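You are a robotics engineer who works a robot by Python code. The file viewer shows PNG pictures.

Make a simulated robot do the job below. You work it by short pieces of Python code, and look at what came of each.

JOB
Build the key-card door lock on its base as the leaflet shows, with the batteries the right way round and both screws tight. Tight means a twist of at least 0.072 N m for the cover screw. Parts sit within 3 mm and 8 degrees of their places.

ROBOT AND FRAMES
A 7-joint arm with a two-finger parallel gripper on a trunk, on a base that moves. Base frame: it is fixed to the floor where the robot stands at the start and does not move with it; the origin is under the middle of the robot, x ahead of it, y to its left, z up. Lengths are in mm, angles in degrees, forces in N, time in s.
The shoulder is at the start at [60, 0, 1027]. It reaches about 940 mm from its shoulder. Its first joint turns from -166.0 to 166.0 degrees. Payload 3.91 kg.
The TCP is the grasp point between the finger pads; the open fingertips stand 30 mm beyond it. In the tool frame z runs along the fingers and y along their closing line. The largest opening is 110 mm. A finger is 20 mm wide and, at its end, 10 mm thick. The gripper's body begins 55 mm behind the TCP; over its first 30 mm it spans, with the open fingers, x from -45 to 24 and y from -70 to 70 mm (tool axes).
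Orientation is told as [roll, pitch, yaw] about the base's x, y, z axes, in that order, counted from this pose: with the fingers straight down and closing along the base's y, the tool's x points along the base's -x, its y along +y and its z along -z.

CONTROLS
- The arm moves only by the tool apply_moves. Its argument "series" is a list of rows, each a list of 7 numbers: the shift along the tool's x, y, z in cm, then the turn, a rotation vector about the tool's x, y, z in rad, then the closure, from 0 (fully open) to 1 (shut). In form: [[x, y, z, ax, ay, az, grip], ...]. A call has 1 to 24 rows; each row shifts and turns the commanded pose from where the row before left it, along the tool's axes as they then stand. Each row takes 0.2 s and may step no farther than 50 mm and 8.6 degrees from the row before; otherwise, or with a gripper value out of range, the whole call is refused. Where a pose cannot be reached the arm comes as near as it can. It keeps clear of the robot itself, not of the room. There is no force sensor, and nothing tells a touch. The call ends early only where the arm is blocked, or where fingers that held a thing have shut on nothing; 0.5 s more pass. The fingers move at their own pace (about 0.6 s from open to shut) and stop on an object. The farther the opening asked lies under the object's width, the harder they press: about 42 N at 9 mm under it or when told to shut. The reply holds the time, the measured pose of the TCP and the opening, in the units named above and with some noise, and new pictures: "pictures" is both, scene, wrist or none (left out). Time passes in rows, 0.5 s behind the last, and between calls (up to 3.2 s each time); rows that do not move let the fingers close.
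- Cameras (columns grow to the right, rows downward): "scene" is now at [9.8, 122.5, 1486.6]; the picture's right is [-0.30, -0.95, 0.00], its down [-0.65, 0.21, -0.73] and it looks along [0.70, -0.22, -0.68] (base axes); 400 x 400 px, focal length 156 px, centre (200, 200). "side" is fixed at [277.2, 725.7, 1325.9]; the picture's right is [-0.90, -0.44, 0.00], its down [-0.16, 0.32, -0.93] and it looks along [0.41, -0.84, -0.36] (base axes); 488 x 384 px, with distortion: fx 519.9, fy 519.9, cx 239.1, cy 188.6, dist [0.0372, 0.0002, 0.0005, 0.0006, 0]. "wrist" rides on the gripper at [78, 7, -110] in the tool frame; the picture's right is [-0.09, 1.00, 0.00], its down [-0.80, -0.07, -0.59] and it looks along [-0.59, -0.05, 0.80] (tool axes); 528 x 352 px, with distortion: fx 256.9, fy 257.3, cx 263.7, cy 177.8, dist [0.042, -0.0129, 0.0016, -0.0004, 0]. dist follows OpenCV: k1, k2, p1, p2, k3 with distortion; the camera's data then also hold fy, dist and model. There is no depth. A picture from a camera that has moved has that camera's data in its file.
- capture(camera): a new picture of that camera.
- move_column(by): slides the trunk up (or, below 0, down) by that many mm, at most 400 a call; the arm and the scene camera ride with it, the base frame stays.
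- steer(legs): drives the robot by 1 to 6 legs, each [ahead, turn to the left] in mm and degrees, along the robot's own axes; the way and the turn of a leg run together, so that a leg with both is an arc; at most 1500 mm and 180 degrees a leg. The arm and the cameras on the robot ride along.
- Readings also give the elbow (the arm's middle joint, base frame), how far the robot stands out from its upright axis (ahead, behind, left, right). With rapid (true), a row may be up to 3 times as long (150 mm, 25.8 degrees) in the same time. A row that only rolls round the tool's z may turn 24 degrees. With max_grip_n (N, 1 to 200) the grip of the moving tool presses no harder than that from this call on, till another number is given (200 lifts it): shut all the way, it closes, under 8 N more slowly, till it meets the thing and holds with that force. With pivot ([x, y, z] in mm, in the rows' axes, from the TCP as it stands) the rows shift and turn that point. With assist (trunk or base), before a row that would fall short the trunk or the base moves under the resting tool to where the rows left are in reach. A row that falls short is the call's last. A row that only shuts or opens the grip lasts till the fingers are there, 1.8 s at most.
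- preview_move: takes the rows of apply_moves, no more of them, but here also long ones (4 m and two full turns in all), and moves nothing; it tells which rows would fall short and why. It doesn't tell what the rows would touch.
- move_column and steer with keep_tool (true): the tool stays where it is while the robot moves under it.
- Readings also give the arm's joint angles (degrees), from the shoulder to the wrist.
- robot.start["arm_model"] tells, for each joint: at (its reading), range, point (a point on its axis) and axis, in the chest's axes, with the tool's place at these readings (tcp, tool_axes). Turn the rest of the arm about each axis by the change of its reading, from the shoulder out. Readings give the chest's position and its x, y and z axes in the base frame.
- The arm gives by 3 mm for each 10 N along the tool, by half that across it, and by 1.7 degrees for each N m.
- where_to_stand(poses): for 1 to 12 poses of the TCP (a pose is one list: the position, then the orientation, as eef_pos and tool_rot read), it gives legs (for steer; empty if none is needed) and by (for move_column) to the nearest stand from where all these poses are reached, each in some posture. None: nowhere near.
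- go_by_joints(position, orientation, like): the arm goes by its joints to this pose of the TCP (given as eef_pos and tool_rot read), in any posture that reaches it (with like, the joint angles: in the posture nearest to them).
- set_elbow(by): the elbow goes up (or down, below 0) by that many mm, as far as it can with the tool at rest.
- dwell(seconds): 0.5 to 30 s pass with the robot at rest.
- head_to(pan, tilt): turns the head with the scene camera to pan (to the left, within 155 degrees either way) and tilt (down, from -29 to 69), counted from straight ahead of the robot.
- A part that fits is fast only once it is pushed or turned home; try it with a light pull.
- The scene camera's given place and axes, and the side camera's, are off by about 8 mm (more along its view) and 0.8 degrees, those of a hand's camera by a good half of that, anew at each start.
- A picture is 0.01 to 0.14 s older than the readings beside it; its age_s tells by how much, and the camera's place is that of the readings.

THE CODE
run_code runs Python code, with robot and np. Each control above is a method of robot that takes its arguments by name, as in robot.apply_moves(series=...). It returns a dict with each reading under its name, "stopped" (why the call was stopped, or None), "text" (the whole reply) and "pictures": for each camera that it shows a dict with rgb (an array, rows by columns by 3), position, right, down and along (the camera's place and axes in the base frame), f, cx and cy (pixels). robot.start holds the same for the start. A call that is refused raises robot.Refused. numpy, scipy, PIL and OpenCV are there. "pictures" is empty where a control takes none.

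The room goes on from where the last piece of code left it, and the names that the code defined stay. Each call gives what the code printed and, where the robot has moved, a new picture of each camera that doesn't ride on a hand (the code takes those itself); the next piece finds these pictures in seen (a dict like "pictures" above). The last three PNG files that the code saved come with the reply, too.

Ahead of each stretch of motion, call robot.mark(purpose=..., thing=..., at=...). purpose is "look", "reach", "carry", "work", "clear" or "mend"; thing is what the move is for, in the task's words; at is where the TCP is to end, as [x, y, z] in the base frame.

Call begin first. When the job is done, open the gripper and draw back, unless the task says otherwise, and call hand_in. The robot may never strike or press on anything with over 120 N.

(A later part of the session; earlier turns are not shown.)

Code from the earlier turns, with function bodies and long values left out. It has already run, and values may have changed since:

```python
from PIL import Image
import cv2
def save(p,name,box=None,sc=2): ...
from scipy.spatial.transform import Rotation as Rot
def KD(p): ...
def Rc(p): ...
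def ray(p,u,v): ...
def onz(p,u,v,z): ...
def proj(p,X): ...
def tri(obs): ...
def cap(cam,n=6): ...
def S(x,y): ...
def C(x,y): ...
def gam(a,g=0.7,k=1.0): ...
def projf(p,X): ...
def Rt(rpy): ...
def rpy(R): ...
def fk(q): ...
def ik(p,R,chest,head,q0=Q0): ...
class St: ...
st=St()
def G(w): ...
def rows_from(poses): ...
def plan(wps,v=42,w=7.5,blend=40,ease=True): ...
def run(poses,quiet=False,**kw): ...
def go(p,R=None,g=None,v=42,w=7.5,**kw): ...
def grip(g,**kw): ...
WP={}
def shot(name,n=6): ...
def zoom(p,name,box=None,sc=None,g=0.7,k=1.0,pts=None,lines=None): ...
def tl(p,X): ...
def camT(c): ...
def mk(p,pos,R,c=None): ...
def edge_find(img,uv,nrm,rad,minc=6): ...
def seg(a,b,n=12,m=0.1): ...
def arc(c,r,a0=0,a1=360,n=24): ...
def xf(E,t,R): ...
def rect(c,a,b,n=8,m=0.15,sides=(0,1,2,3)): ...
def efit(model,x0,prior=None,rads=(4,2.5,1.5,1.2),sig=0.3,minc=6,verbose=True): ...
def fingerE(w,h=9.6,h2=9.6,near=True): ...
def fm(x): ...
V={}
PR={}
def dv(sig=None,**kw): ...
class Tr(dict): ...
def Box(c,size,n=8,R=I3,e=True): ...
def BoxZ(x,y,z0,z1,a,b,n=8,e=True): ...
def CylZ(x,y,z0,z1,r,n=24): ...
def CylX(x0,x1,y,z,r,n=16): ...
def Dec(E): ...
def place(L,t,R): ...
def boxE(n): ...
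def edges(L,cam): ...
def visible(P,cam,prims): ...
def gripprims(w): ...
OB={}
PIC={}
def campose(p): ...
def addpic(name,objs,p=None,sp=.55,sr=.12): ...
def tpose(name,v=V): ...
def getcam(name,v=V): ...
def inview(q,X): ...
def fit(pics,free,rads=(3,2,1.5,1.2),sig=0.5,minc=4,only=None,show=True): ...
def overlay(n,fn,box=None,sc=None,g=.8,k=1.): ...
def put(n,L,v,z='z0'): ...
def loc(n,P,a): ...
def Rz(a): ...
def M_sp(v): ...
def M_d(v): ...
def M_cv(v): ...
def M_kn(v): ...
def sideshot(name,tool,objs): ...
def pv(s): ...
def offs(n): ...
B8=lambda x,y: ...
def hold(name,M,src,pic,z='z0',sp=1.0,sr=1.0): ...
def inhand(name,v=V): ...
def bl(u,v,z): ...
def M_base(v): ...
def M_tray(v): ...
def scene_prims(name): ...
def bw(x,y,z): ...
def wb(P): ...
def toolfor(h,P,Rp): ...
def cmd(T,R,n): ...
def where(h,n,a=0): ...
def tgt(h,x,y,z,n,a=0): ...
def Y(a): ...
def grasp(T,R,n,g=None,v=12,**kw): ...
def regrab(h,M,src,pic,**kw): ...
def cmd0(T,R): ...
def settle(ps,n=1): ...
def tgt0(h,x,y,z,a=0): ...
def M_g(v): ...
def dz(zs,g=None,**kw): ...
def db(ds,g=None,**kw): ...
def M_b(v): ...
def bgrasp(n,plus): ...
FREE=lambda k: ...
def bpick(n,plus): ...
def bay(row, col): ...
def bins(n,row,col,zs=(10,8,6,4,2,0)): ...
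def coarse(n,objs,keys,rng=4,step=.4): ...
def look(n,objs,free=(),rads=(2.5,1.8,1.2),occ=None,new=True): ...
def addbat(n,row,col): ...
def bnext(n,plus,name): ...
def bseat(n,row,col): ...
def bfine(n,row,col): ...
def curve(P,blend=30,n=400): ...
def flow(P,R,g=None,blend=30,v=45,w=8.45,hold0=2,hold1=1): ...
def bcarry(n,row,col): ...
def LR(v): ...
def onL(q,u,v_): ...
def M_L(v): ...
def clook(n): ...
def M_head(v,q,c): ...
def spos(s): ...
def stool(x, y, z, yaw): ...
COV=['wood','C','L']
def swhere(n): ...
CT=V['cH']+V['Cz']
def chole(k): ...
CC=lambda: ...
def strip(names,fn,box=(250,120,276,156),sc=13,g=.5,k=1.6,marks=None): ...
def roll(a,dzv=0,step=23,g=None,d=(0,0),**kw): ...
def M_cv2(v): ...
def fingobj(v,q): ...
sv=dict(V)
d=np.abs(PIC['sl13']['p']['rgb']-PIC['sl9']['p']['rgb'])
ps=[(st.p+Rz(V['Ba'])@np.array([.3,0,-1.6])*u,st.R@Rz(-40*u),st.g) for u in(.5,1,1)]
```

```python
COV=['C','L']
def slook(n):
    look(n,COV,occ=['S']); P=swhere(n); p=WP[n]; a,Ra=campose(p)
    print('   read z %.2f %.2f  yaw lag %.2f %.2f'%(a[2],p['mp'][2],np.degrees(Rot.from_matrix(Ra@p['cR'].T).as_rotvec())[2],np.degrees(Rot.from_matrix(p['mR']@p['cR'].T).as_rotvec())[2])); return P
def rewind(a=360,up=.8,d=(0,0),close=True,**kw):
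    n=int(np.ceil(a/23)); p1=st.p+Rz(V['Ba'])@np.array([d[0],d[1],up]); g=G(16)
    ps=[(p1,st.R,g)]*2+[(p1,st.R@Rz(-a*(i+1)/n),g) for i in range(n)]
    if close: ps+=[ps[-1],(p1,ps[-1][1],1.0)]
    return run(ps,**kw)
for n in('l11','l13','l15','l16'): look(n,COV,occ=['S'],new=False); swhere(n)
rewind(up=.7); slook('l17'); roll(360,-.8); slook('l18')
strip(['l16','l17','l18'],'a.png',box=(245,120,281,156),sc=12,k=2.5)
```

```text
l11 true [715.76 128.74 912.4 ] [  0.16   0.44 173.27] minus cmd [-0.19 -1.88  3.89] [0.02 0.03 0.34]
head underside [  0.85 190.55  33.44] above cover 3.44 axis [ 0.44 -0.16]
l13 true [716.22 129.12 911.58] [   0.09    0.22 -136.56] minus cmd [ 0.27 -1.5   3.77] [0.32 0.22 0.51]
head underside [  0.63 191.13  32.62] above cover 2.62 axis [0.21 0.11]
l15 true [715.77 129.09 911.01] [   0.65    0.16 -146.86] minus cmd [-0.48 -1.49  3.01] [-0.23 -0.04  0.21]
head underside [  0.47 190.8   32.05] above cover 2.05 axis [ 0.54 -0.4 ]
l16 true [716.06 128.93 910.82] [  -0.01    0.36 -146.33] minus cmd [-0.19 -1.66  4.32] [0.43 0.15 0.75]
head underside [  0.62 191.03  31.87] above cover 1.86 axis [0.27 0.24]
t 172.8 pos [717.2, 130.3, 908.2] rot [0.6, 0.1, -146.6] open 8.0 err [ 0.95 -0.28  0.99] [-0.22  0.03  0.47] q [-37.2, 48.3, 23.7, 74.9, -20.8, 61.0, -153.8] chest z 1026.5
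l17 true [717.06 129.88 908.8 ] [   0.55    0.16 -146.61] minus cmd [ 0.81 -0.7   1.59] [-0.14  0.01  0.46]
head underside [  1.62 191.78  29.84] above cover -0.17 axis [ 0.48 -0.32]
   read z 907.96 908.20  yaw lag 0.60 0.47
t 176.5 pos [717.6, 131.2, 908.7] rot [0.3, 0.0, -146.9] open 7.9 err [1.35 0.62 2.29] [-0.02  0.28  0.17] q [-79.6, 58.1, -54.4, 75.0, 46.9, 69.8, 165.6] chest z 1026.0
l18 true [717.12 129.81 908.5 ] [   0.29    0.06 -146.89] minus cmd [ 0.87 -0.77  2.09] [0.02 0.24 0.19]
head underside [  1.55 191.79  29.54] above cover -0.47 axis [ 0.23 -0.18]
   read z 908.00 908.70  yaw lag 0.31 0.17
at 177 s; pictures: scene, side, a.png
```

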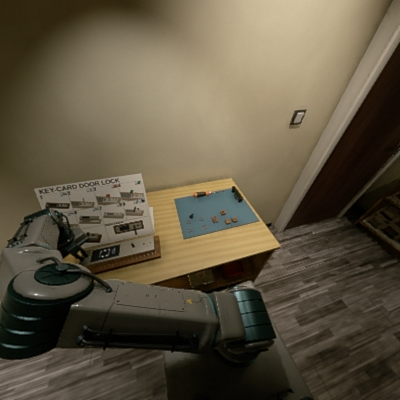

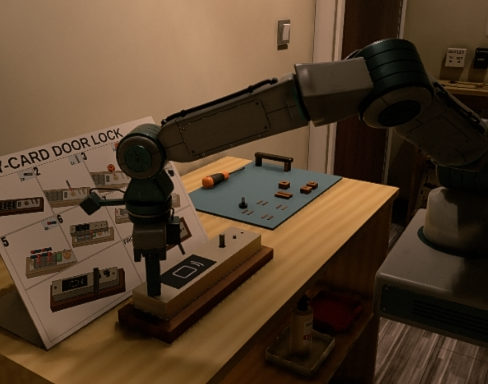

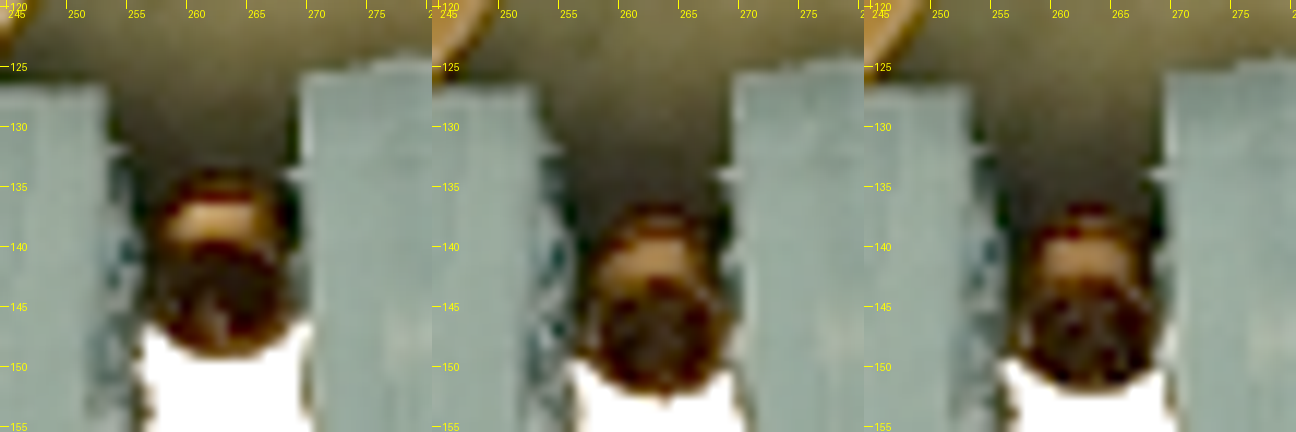

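```python
def covercheck(n,tool):
    sideshot(n,tool,['fing','C','wood']); sv=dict(V); fit([n],['Cx','Cy','Ca'],only=['C'],rads=(2,1.5,1.2)); o=(V['Cx'],V['Cy'],V['Ca']); V.update(sv); return o
covercheck('sl18','l18')
def headz(n,u,v,xy):
    o,d=ray(getcam(n),u,v); c=bw(xy[0],xy[1],0); t=((c-o)[:2]@d[:2])/(d[:2]@d[:2]); return (o+t*d)[2]-V['zp']-CT
o,d=ray(getcam('l4'),263,143.8); c=spos('L'); t=((c-o)[:2]@d[:2])/(d[:2]@d[:2]); print('seated top',(o+t*d)[2]-c[2])
for n,u,v in[('l11',262.8,144.2),('l12',262.6,144.7),('l13',263,143.7),('l14',263,141.3),('l15',263,144.2),('l16',263,144.2),('l17',263,147.2),('l18',263,146.9)]: print(n,round(headz(n,u,v,(.5,190.7)),2))
d=np.abs(PIC['sl18']['p']['rgb']-PIC['sl16']['p']['rgb']); zoom(dict(rgb=d*4),'a.png',(110,200,280,350),g=1)
```

```text
sl18/C:263,0.17
Ca=-0.22(0.07) Cx=0.58(0.12) Cy=60.17(0.16)
seated top 5.684106458529641
l11 8.3
l12 8.03
l13 6.79
l14 6.87
l15 7.47
l16 6.86
l17 6.14
l18 5.58
at 177 s; pictures: a.png
```

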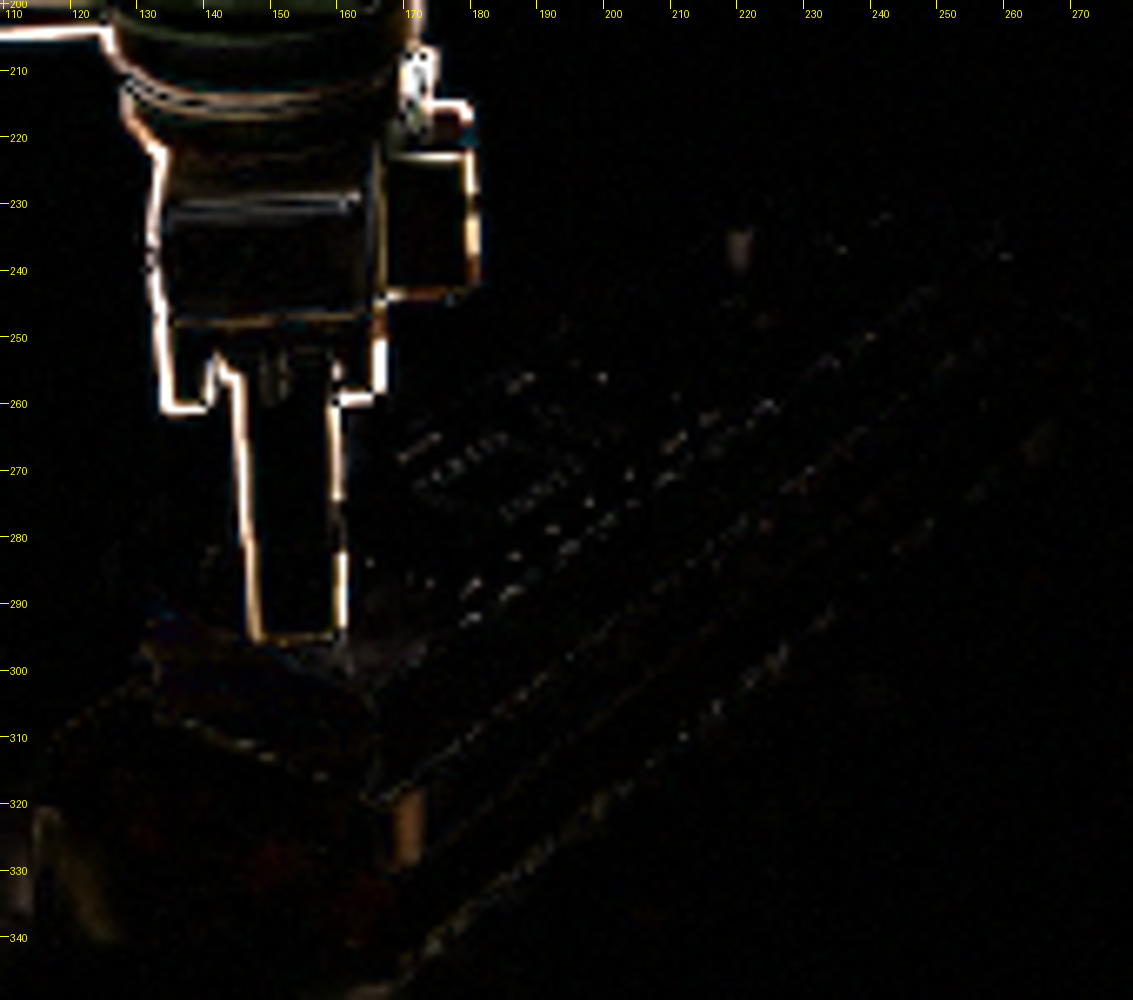

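```python
def stroke(a,b,ang=315,dzv=-.5,**kw):
    n=int(np.ceil(ang/23)); ps=[(st.p,st.R,1.0)]+[(st.p+[0,0,dzv*(i+1)/n],st.R@Rz(ang*(i+1)/n),1.0) for i in range(n)]
    run(ps,**kw); slook(b)
rewind(320,up=2.3,d=(-.7,-.6),close=False); slook('l19'); WP['l19']['rgb']=cap('wrist',12)['rgb']
stroke('l19','l20')
strip(['l14','l19','l20'],'a.png',box=(245,120,281,156),sc=12,k=1.6)
```

```text
t 180.4 pos [714.8, 131.0, 914.0] rot [0.4, 0.6, 173.3] open 16.0 err [-0.69  0.93  5.29] [-0.24 -0.1   0.37] q [-42.2, 46.5, 15.0, 75.2, -13.3, 60.0, -118.2] chest z 1026.6
l19 true [714.86 129.15 913.24] [  0.33   0.53 173.44] minus cmd [-0.63 -0.92  4.53] [-0.16 -0.05  0.5 ]
head underside [ -0.04 190.76  34.28] above cover 4.27 axis [ 0.54 -0.33]
   read z 913.51 914.00  yaw lag 0.45 0.37
t 184.0 pos [714.4, 130.9, 914.1] rot [0.3, -0.3, -108.0] open 0.1 err [-1.09  0.83  5.89] [-0.33  0.43 34.07] q [-76.6, 54.4, -47.0, 75.1, 39.7, 67.3, 130.3] chest z 1027.0
STOPPED time_s: 184.0
eef_pos: [714.4, 130.9, 914.1]
tool_rot: [0.3, -0.3, -108.0]
opening: 0.1
joint angles: [-76.6, 54.4, -47.0, 75.1, 39.7, 67.3, 130.3]
elbow: [413.4, -15.6, 1227.6]
joints allow a turn about the tool's z of: [50.0, -350.0]
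trunk travel left (down, up): [-472.0, 138.0]
robot x, y, heading: [228.5, -312.7, -4.4]
stands out: [510.0, 256.0, 580.0, 258.0]
chest position: [228.8, -313.0, 1027.0]
chest axes: [[0.9971, -0.0759, 0.0002], [0.0759, 0.9971, -0.0002], [-0.0001, 0.0002, 1.0]]
head pan, tilt: [-17.7, 43.0]
stopped in row 14: the held thing left the tool; the commanded pose is now the measured one
l20 true [714.83 129.38 913.95] [   0.18   -0.26 -107.41] minus cmd [ 0.43 -1.52 -0.15] [0.07 0.1  0.59]
head underside [ -1.06 190.8   34.99] above cover 4.98 axis [ 0.13 -0.29]
   read z 912.85 914.10  yaw lag 0.15 0.00
at 184 s; pictures: scene, side, a.png
```

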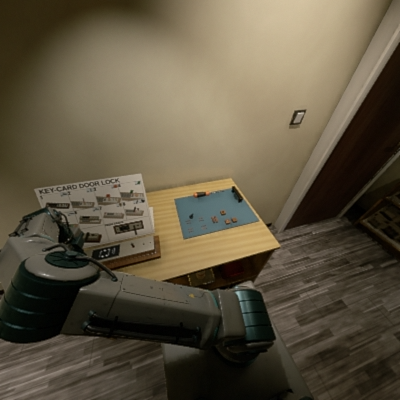

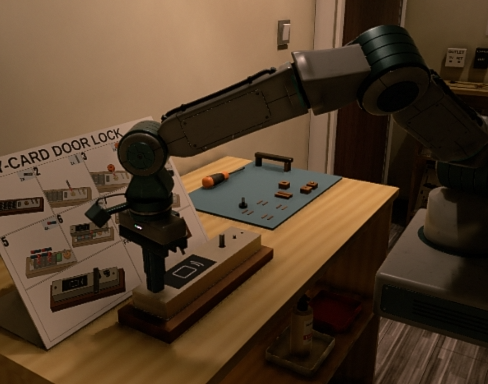

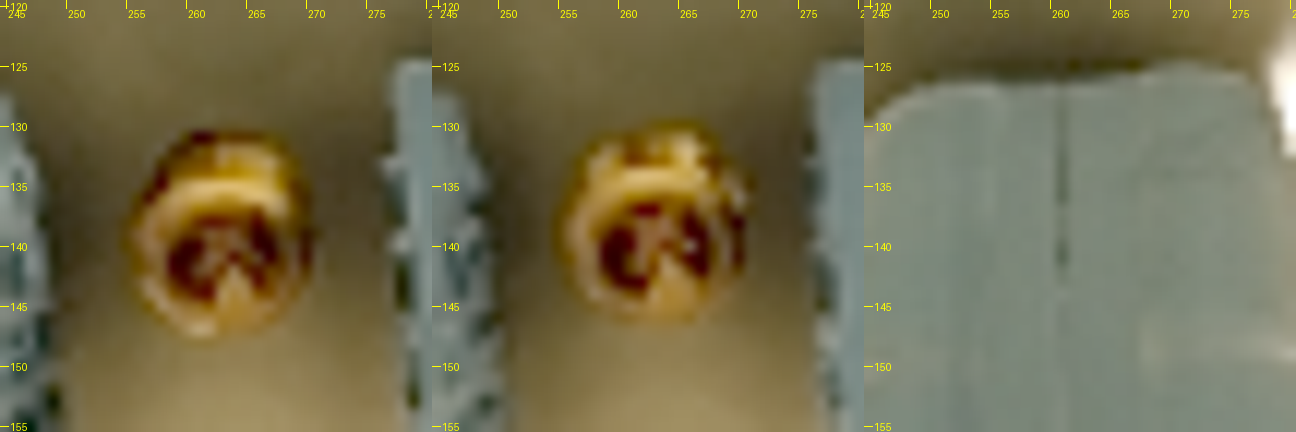

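```python
robot.mark(purpose='mend',thing='first cover screw',at=[715,129.5,910])
st.g=1.0
rewind(281.3,up=-1.0,d=(.7,0),close=False); P=slook('l21'); WP['l21']['rgb']=cap('wrist',12)['rgb']
strip(['l14','l19','l21'],'a.png',box=(245,120,281,156),sc=12,k=1.6)
```

```text
t 187.5 pos [714.7, 130.0, 912.0] rot [0.4, 0.0, 173.4] open 15.8 err [-0.4  -0.82 -1.1 ] [-0.02  0.24  0.1 ] q [-41.5, 46.8, 15.8, 74.8, -13.6, 60.5, -118.3] chest z 1026.4
l21 true [715.81 129.02 912.23] [  0.42   0.13 173.42] minus cmd [ 0.71 -1.8  -0.87] [-0.06  0.11  0.12]
head underside [  0.69 190.69  33.27] above cover 3.26 axis [ 0.13 -0.42]
   read z 911.68 912.00  yaw lag 0.21 0.10
at 188 s; pictures: scene, side, a.png
```

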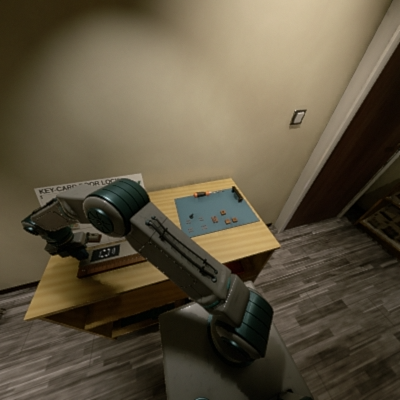

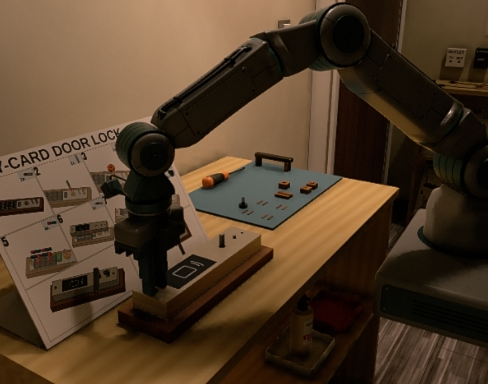

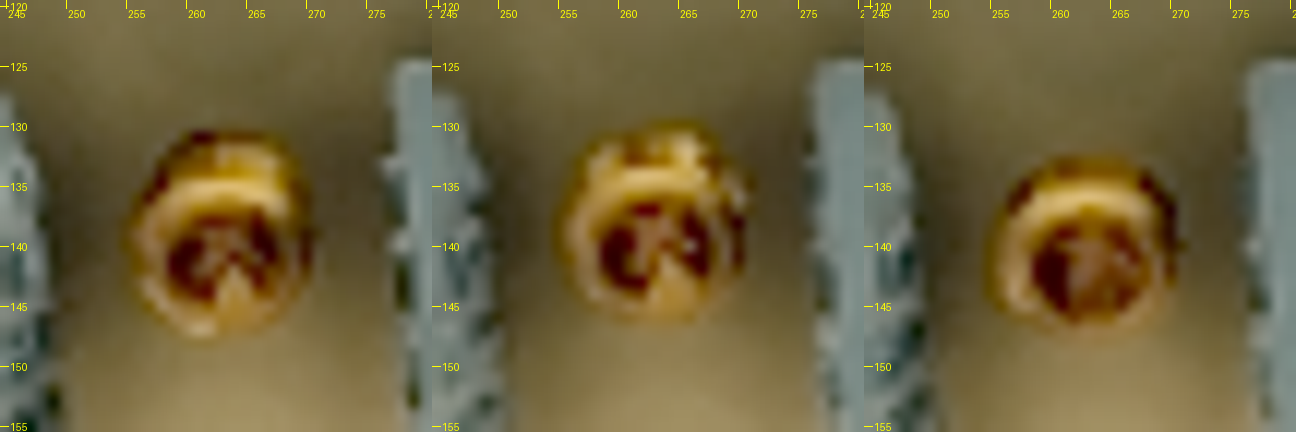

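```python
def setz(n,want=.9,tol=.6):
    for i in range(3):
        h=swhere(n)[2]-CT
        if abs(h-want)<tol: return True
        dz([want-h]*2); slook(n)
    return abs(swhere(n)[2]-CT-want)<tol
WP['l22']=WP['l21']; look('l22',COV,occ=['S'],new=False)
robot.mark(purpose='work',thing='first cover screw',at=[715,129.5,909])
if setz('l22'):
    WP['l22']['rgb']=cap('wrist',12)['rgb']; stroke('l22','l23',dzv=-.3)
    strip(['l21','l22','l23'],'a.png',box=(245,120,281,156),sc=12,k=1.6)
```

```text
l22 true [715.81 129.02 912.24] [  0.42   0.13 173.42] minus cmd [ 0.71 -1.8  -0.86] [-0.06  0.11  0.12]
head underside [  0.69 190.69  33.28] above cover 3.27 axis [ 0.13 -0.42]
t 188.1 pos [716.5, 128.5, 909.7] rot [0.5, 0.0, 173.5] open 15.8 err [ 1.4  -2.32 -1.03] [-0.12  0.25  0.2 ] q [-41.6, 46.9, 15.8, 75.1, -13.7, 60.1, -118.3] chest z 1026.4
l22 true [715.47 127.95 910.66] [  0.48   0.12 173.64] minus cmd [ 0.37 -2.86 -0.07] [-0.12  0.13  0.33]
head underside [  0.47 189.56  31.7 ] above cover 1.69 axis [ 0.12 -0.48]
   read z 908.58 909.70  yaw lag 0.33 0.20
head underside [  0.47 189.56  31.7 ] above cover 1.69 axis [ 0.12 -0.48]
t 188.6 pos [716.4, 128.7, 909.4] rot [0.5, 0.1, 173.4] open 15.8 err [ 1.3  -2.12 -0.54] [-0.13  0.15  0.1 ] q [-41.6, 46.9, 15.8, 75.1, -13.7, 60.1, -118.3] chest z 1026.4
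l22 true [715.34 128.2  910.02] [  0.46   0.11 173.59] minus cmd [ 0.24 -2.62  0.08] [-0.09  0.14  0.28]
head underside [  0.31 189.8   31.06] above cover 1.05 axis [ 0.11 -0.45]
   read z 908.28 909.40  yaw lag 0.31 0.10
head underside [  0.31 189.8   31.06] above cover 1.05 axis [ 0.11 -0.45]
t 192.8 pos [715.7, 129.9, 909.2] rot [0.4, -0.1, -141.9] open 7.7 err [ 0.6  -0.92 -0.44] [ 0.    0.02 -0.2 ] q [-79.3, 57.5, -53.3, 75.2, 45.9, 69.4, 160.9] chest z 1026.8
l23 true [715.83 129.02 908.78] [   0.44   -0.03 -141.49] minus cmd [ 0.73 -1.8  -0.86] [ 0.01 -0.05  0.2 ]
head underside [  0.34 190.76  29.82] above cover -0.19 axis [ 0.29 -0.33]
   read z 908.27 909.20  yaw lag 0.03 -0.20
at 193 s; pictures: scene, side, a.png
```

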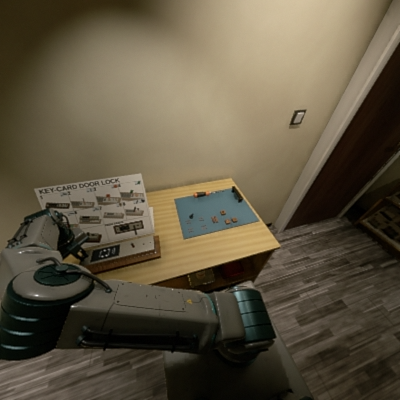

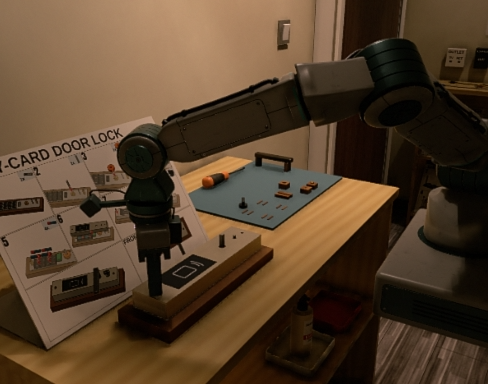

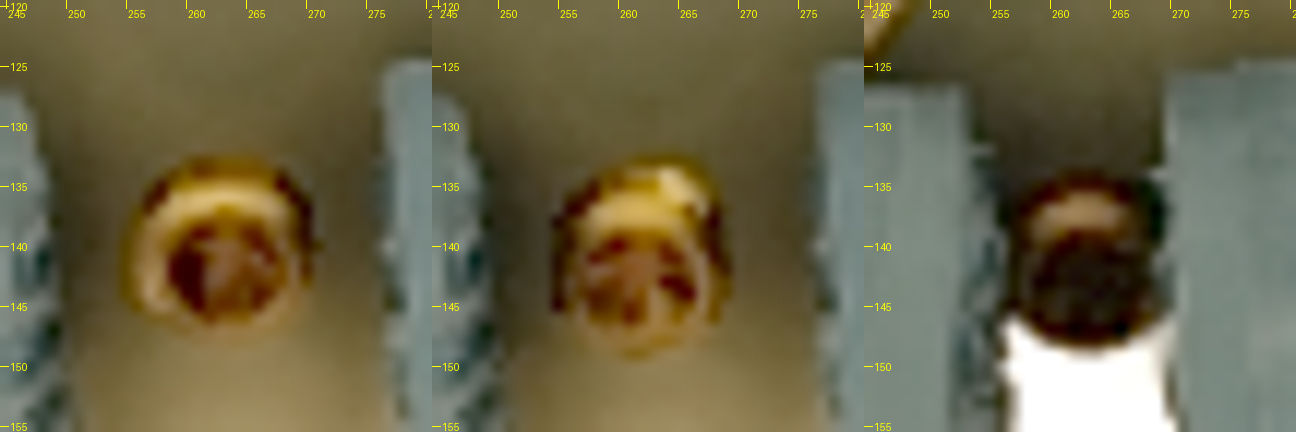

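```python
rewind(270,up=.6,d=(0,.5),close=False); slook('l24')
if setz('l24',.7,.75):
    WP['l24']['rgb']=cap('wrist',12)['rgb']; sideshot('sl24','l24',['fing','C','wood']); zoom(PIC['sl24']['p'],'b.png',(135,270,175,305),g=.6)
    stroke('l24','l25',45,0); WP['l25']['rgb']=cap('wrist',12)['rgb']
    roll(45); slook('l26'); WP['l26']['rgb']=cap('wrist',12)['rgb']
    strip(['l12','l24','l25','l26'],'a.png',box=(251,128,275,156),sc=14,k=1.0,g=.7)
```

```text
t 196.3 pos [715.9, 130.2, 909.3] rot [-0.2, 0.4, 128.8] open 15.8 err [ 0.75 -1.11 -0.94] [ 0.19 -0.21  0.5 ] q [-47.5, 46.1, 5.8, 75.2, -5.3, 59.1, -78.9] chest z 1026.6
l24 true [715.33 128.34 909.83] [  0.08   0.44 128.72] minus cmd [ 0.17 -2.97 -0.41] [-0.02 -0.01  0.42]
head underside [  0.68 189.65  30.87] above cover 0.87 axis [ 0.25 -0.37]
   read z 908.97 909.30  yaw lag 0.67 0.50
head underside [  0.68 189.65  30.87] above cover 0.87 axis [ 0.25 -0.37]
t 198.2 pos [715.5, 129.4, 908.4] rot [0.0, 0.3, 83.4] open 7.6 err [ 0.35 -1.91 -1.84] [0.08 0.23 0.1 ] q [-53.8, 46.2, -5.1, 75.0, 4.1, 59.2, -39.4] chest z 1026.5
l25 true [715.08 129.73 909.16] [ 0.02  0.27 83.35] minus cmd [-0.08 -1.59 -1.08] [0.11 0.24 0.04]
head underside [  0.1  190.59  30.2 ] above cover 0.20 axis [-0.02 -0.27]
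   read z 908.73 908.40  yaw lag -0.02 0.10
t 199.1 pos [715.9, 129.3, 908.3] rot [-0.2, 0.5, 38.1] open 7.6 err [ 0.75 -2.01 -1.94] [-0.09  0.46 -0.2 ] q [-60.2, 47.3, -16.1, 74.6, 13.2, 60.4, 0.1] chest z 1027.1
l26 true [715.96 131.18 909.18] [-0.36  0.7  38.65] minus cmd [ 0.8  -0.14 -1.06] [-0.34  0.52  0.35]
head underside [  0.35 191.55  30.23] above cover 0.22 axis [-0.23 -0.75]
   read z 908.74 908.30  yaw lag -0.07 -0.20
at 199 s; pictures: scene, side, b.png, a.png
```

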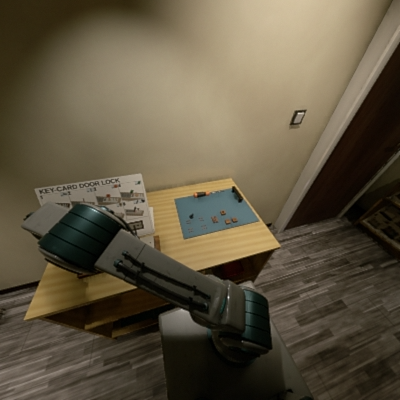

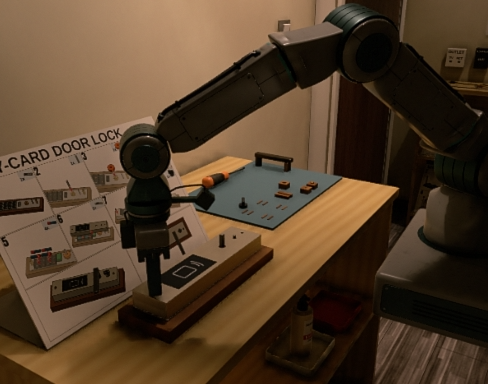

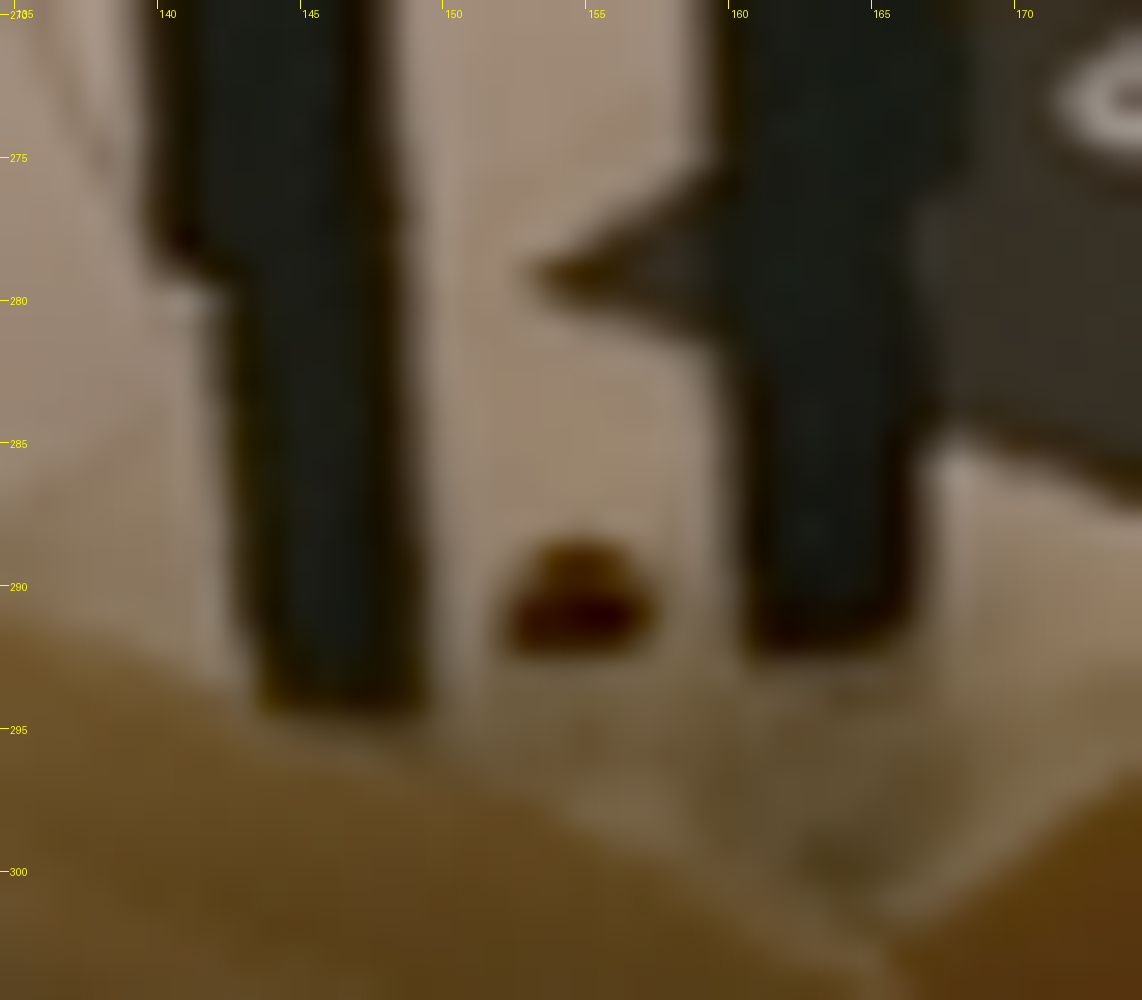

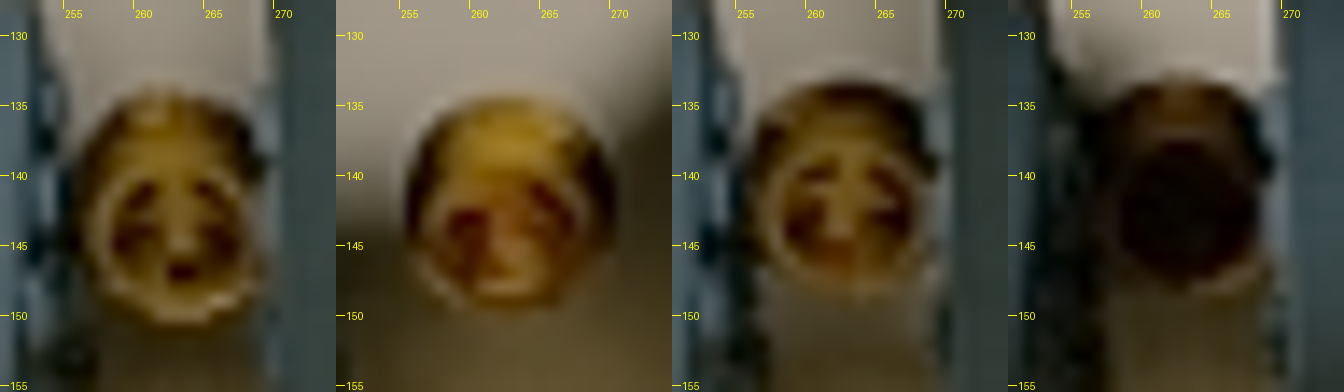

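```python
def topview(n,uv,zt,N=330,r=5.0):
    q=getcam(n); c=wb(onz(q,*uv,zt)); g=np.linspace(r,-r,N); X,Yy=np.meshgrid(g,g,indexing='ij')
    P=bw(0,0,0)+np.stack([X+c[0],Yy+c[1],0*X+c[2]],-1)@Rz(V['Ba']).T
    m=projf(q,P).astype(np.float32); im=cv2.remap(q['rgb'].astype(np.float32),m[...,0],m[...,1],cv2.INTER_LANCZOS4)
    L=im@[.3,.6,.1]; k=np.hypot(X,Yy)<3.0; lo,hi=np.percentile(L[k],[1,99]); return np.clip((L-lo)/(hi-lo)*230+10,0,255)
def tops(L,fn,zt=None): Image.fromarray(np.hstack([topview(n,uv,zt or V['zp']+CT+4.6) for n,uv in L]).astype(np.uint8)).save(fn)
WP['l26']['rgb']=cap('wrist',40)['rgb']
tops([('l12',(262.7,144.7)),('l24',(262.8,144.3)),('l25',(262.9,143.2)),('l26',(263,142.6))],'a.png')
tops([('l14',(263,141.4)),('l19',(263,140.2)),('l21',(263,141.9)),('l22',(261.7,143.2))],'b.png')
```

```text
at 199 s; pictures: a.png, b.png
```

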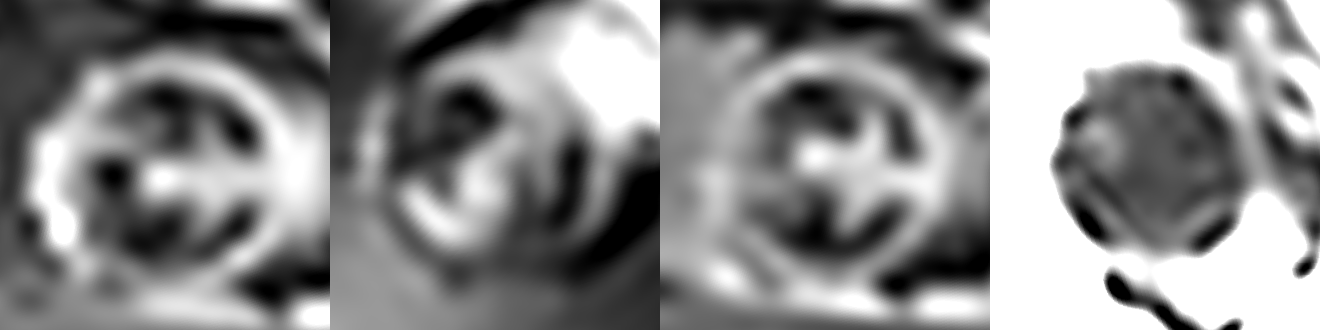

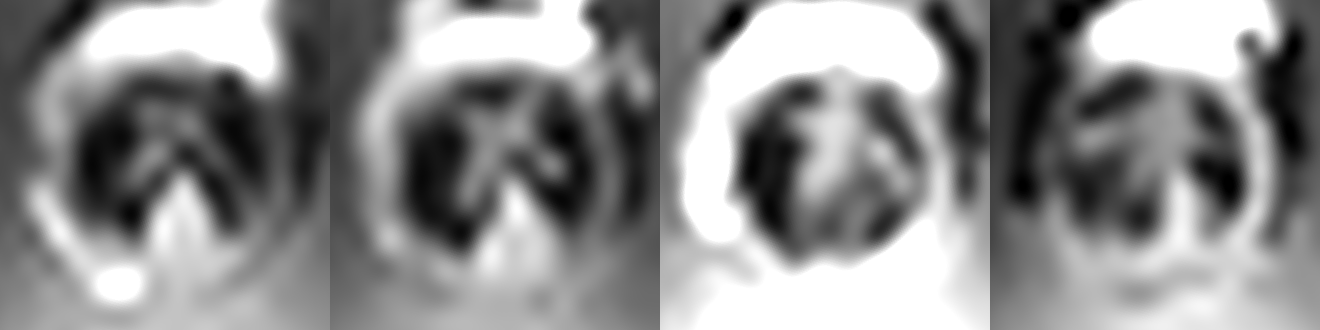

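```python
run([(st.p,st.R,1.0)]*2+[(st.p,st.R@Rz(15*(i+1)),1.0) for i in range(6)],max_grip_n=32); slook('l27')
rewind(135,up=1.5,close=False); slook('l28'); WP['l28']['rgb']=cap('wrist',16)['rgb']
strip(['l12','l25','l27','l28'],'a.png',box=(251,128,275,156),sc=14,k=1.0,g=.7)
```

```text
t 201.2 pos [715.6, 129.1, 909.3] rot [-0.1, -0.4, -51.8] open 7.2 err [ 0.45 -2.21 -0.94] [ 0.    0.02 -0.1 ] q [-71.0, 50.9, -35.5, 75.2, 29.8, 63.3, 79.7] chest z 1027.5
l27 true [716.03 129.51 909.6 ] [ -0.13  -0.38 -51.6 ] minus cmd [ 0.87 -1.81 -0.64] [0.01 0.06 0.1 ]
head underside [  0.06 190.47  30.64] above cover 0.63 axis [ 0.18 -0.35]
   read z 907.47 909.30  yaw lag 0.09 -0.10
t 204.1 pos [716.0, 129.6, 911.1] rot [-0.3, 0.3, 83.4] open 16.1 err [ 0.85 -1.71 -0.64] [ 0.05 -0.07  0.1 ] q [-54.3, 45.8, -5.9, 75.3, 4.5, 59.0, -39.9] chest z 1028.5
l28 true [714.97 128.52 911.71] [-0.28  0.26 83.5 ] minus cmd [-0.18 -2.8  -0.03] [ 0.09 -0.05  0.2 ]
head underside [  0.31 189.38  32.75] above cover 2.75 axis [ 0.28 -0.26]
   read z 910.68 911.10  yaw lag 0.23 0.10
at 204 s; pictures: scene, side, a.png
```

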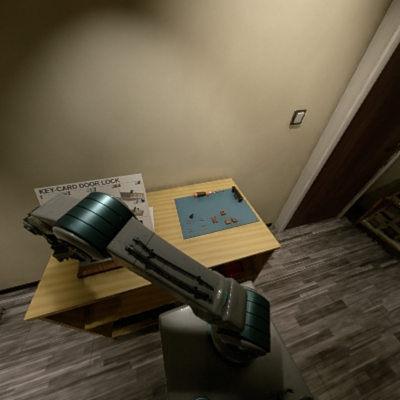

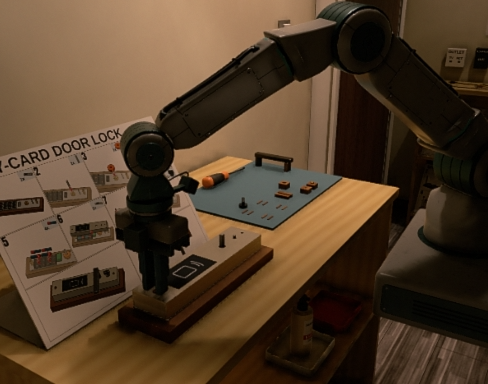

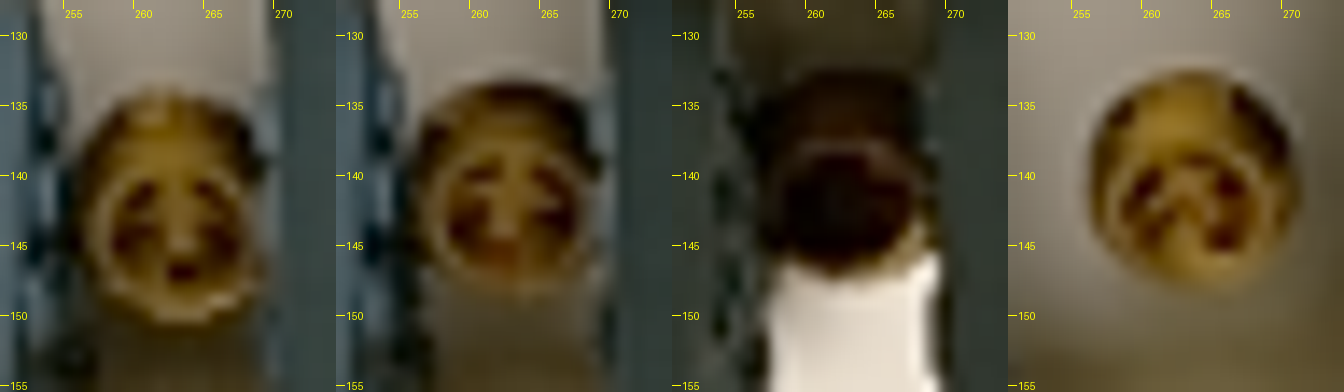

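```python
tops([('l12',(262.7,144.7)),('l24',(262.8,144.3)),('l25',(262.9,143.2)),('l28',(263.5,142.8))],'a.png')
for n,u,v in[('l12',262.7,144.7),('l25',262.9,143.2),('l28',263.5,142.8),('l14',263,141.4),('l19',263,140.2),('l21',263,141.9),('l22',261.7,143.2),('l24',262.8,144.3),('l27',262.7,142.3)]: print(n,round(headz(n,u,v,(.5,190.7)),2))
```

```text
l12 8.02
l25 4.21
l28 4.1
l14 7.0
l19 5.87
l21 5.59
l22 5.53
l24 4.84
l27 3.59
at 204 s; pictures: a.png
```

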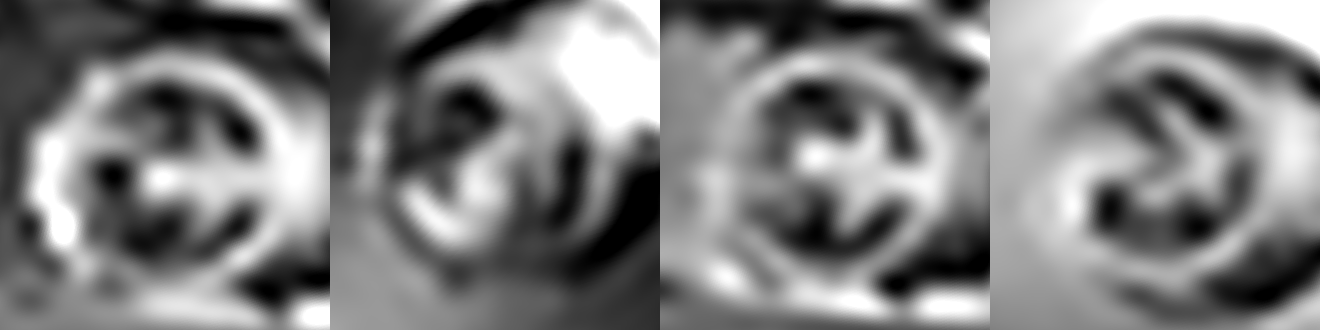

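```python
dv(1.5,hT=4.2,hr=3.3,hri=2.7)
def M_ring(v,c): return [Dec(arc(c+[0,0,v['hT']],v['hri'],n=20))]
def hz(n,u,v,s):
    o,d=ray(getcam(n),u,v); c=spos(s); t=((c-o)[:2]@d[:2])/(d[:2]@d[:2]); return round((o+t*d)[2]-c[2],2)
print(hz('l2',262.8,143.9,'L'),hz('l3',262.5,144.8,'L'),hz('b2c',439.8,144.8,'R'),hz('b1a',326.8,104.5,'R'),hz('b1a',341.3,160.7,'L'))
q=getcam('sl24'); 
L=[projf(q,np.array([bw(.5+r*np.cos(a),190.7+r*np.sin(a),CT+z) for a in np.linspace(0,6.3,30)])) for r,z in((4.35,0),(3.4,4.2))]
zoom(q,'a.png',(145,282,165,300),g=.6,lines=L)
ims=[]
for n in('l19','l22','l24','l28'):
    q=getcam(n); c=chole('h4'); L=[projf(q,np.array([bw(c[0]+r*np.cos(a),c[1]+r*np.sin(a),CT+z) for a in np.linspace(0,6.3,30)])) for r,z in((4.35,0),(3.2,4.2))]
    zoom(q,'b.png',(251,126,275,154),14,g=.6,lines=L); ims.append(np.array(Image.open('b.png')))
Image.fromarray(np.hstack(ims)).save('b.png')
```

```text
4.59 4.86 4.04 4.47 4.37
at 204 s; pictures: a.png, b.png
```

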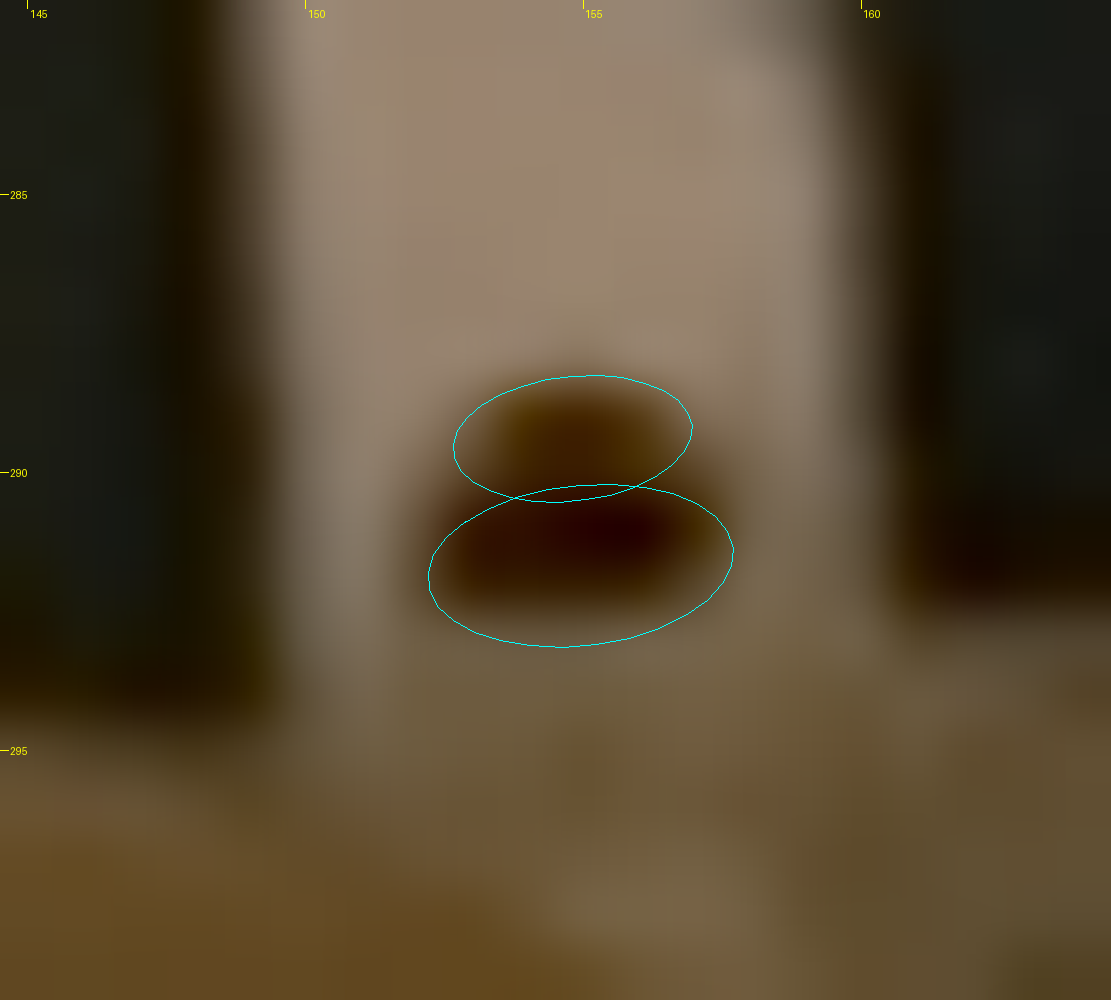

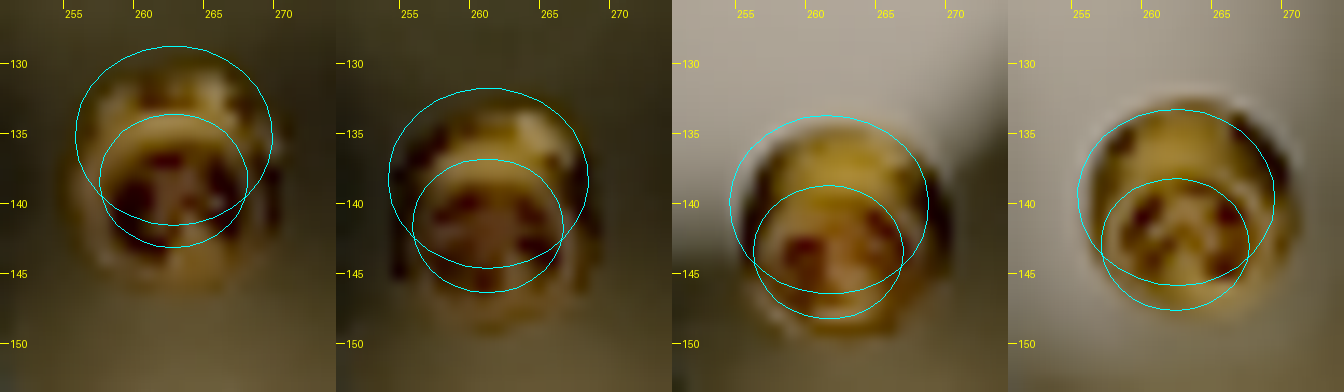

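```python
def again(a,b,c,ang=225):
    WP[b]=dict(WP[a]); look(b,COV,occ=['S'],new=False)
    if not setz(b,.7,.7): return
    stroke(b,b+'e',ang,-.3)
    if st.last['stopped']: return
    rewind(ang,up=.5,close=False); slook(c); WP[c]['rgb']=cap('wrist',16)['rgb']
    strip([a,b,b+'e',c],'a.png',box=(251,128,275,156),sc=14,k=1.0,g=.7)
again('l28','l29','l30')
```

```text
l29 true [714.97 128.51 911.72] [-0.28  0.26 83.5 ] minus cmd [-0.18 -2.8  -0.02] [ 0.09 -0.05  0.2 ]
head underside [  0.3  189.38  32.76] above cover 2.76 axis [ 0.28 -0.26]
t 204.7 pos [715.2, 130.4, 907.9] rot [-0.3, 0.3, 83.4] open 16.1 err [ 0.05 -0.91 -1.78] [ 0.05 -0.07  0.1 ] q [-54.3, 46.1, -5.8, 75.3, 4.5, 58.8, -39.8] chest z 1028.5
l29 true [715.09 129.07 909.31] [-0.26  0.32 83.5 ] minus cmd [-0.06 -2.25 -0.37] [ 0.03 -0.02  0.2 ]
head underside [  0.35 189.91  30.36] above cover 0.36 axis [ 0.26 -0.32]
   read z 907.09 907.90  yaw lag 0.26 0.10
head underside [  0.35 189.91  30.36] above cover 0.36 axis [ 0.26 -0.32]
t 207.6 pos [714.7, 130.6, 908.6] rot [0.5, 0.0, -141.7] open 7.3 err [-0.45 -0.71 -0.78] [-0.01 -0.12 -0.  ] q [-79.3, 57.6, -53.3, 75.0, 45.7, 69.5, 161.0] chest z 1027.0
l29e true [716.04 129.29 909.24] [   0.48   -0.04 -141.61] minus cmd [ 0.89 -2.03 -0.14] [-0.02 -0.07  0.09]
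head underside [  0.53 191.03  30.28] above cover 0.28 axis [ 0.31 -0.37]
   read z 908.15 908.60  yaw lag 0.15 -0.00
t 210.7 pos [715.8, 130.4, 910.7] rot [-0.1, 0.3, 83.6] open 16.1 err [ 0.65 -0.91  0.82] [0.07 0.13 0.3 ] q [-54.5, 46.0, -6.3, 75.3, 5.0, 59.0, -40.5] chest z 1027.6
l30 true [714.77 128.35 910.31] [-0.07  0.25 83.4 ] minus cmd [-0.39 -2.97  0.43] [0.12 0.15 0.1 ]
head underside [  0.01 189.2   31.35] above cover 1.35 axis [ 0.07 -0.25]
   read z 908.73 910.70  yaw lag 0.57 0.30
at 211 s; pictures: scene, side, a.png
```

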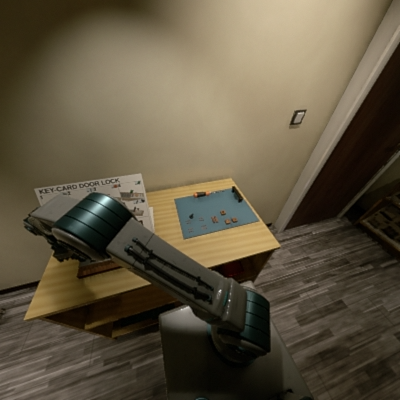

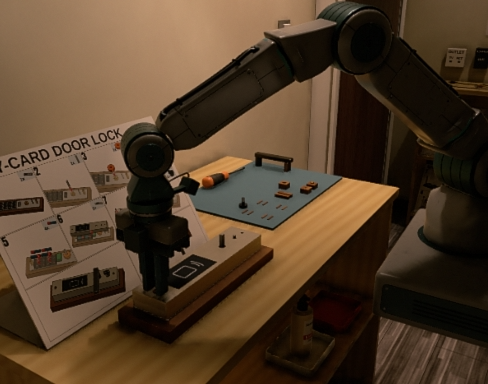

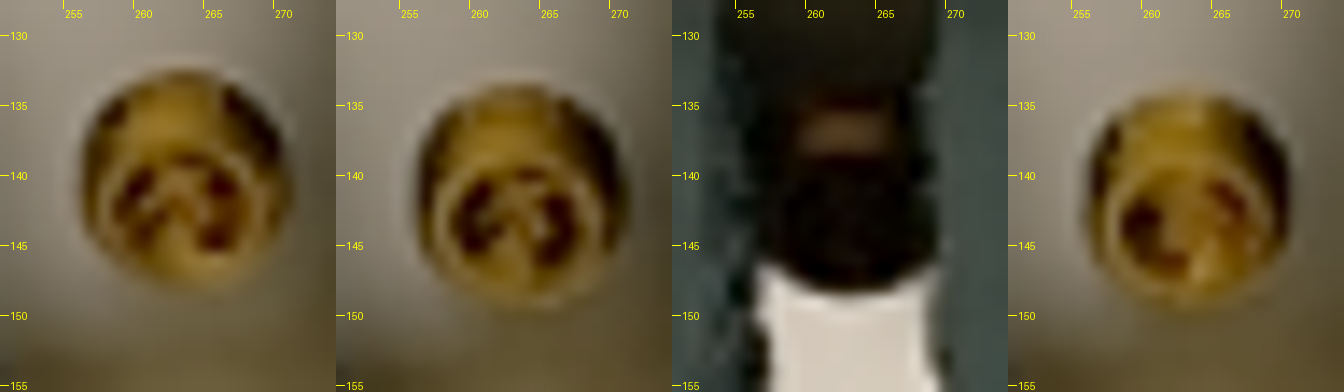

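```python
tops([('l25',(262.9,143.2)),('l28',(263.4,142.8)),('l29',(263.3,143.7)),('l30',(263.3,143.9))],'a.png')
for n,u,v in[('l28',263.5,142.8),('l29',263.3,143.7),('l30',263.3,143.9)]: print(n,round(headz(n,u,v,(.5,190.7)),2))
```

```text
l28 4.1
l29 3.79
l30 3.67
at 211 s; pictures: a.png
```

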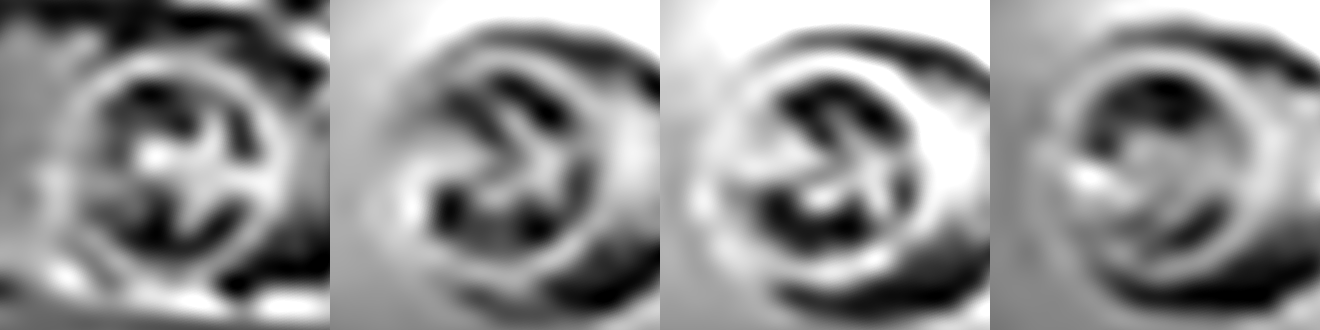

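```python
again('l30','l31','l32',45)
```

```text
l31 true [714.77 128.35 910.31] [-0.08  0.25 83.4 ] minus cmd [-0.38 -2.97  0.43] [0.12 0.15 0.1 ]
head underside [  0.01 189.19  31.36] above cover 1.35 axis [ 0.08 -0.25]
t 212.2 pos [715.6, 130.7, 910.3] rot [-0.3, 0.4, 38.1] open 7.2 err [ 0.45 -0.61  0.72] [-0.1   0.32 -0.2 ] q [-60.0, 47.0, -15.7, 75.0, 12.9, 60.1, 0.2] chest z 1027.6
l31e true [714.89 130.56 910.31] [-0.52  0.53 38.74] minus cmd [-0.26 -0.76  0.73] [-0.36  0.28  0.45]
head underside [ -0.5  190.81  31.36] above cover 1.36 axis [ 0.   -0.75]
   read z 908.70 910.30  yaw lag 0.07 -0.20
t 213.9 pos [715.3, 131.0, 910.6] rot [-0.3, 0.4, 83.5] open 16.4 err [ 0.15 -0.31  0.52] [-0.05 -0.06  0.2 ] q [-54.4, 46.1, -5.8, 75.2, 4.4, 59.1, -39.9] chest z 1027.7
l32 true [714.52 129.21 911.09] [-0.22  0.43 83.75] minus cmd [-0.64 -2.11  1.01] [-0.08  0.02  0.45]
head underside [ -0.25 189.92  32.14] above cover 2.14 axis [ 0.23 -0.43]
   read z 908.56 910.60  yaw lag 0.42 0.20
at 214 s; pictures: scene, side, a.png
```

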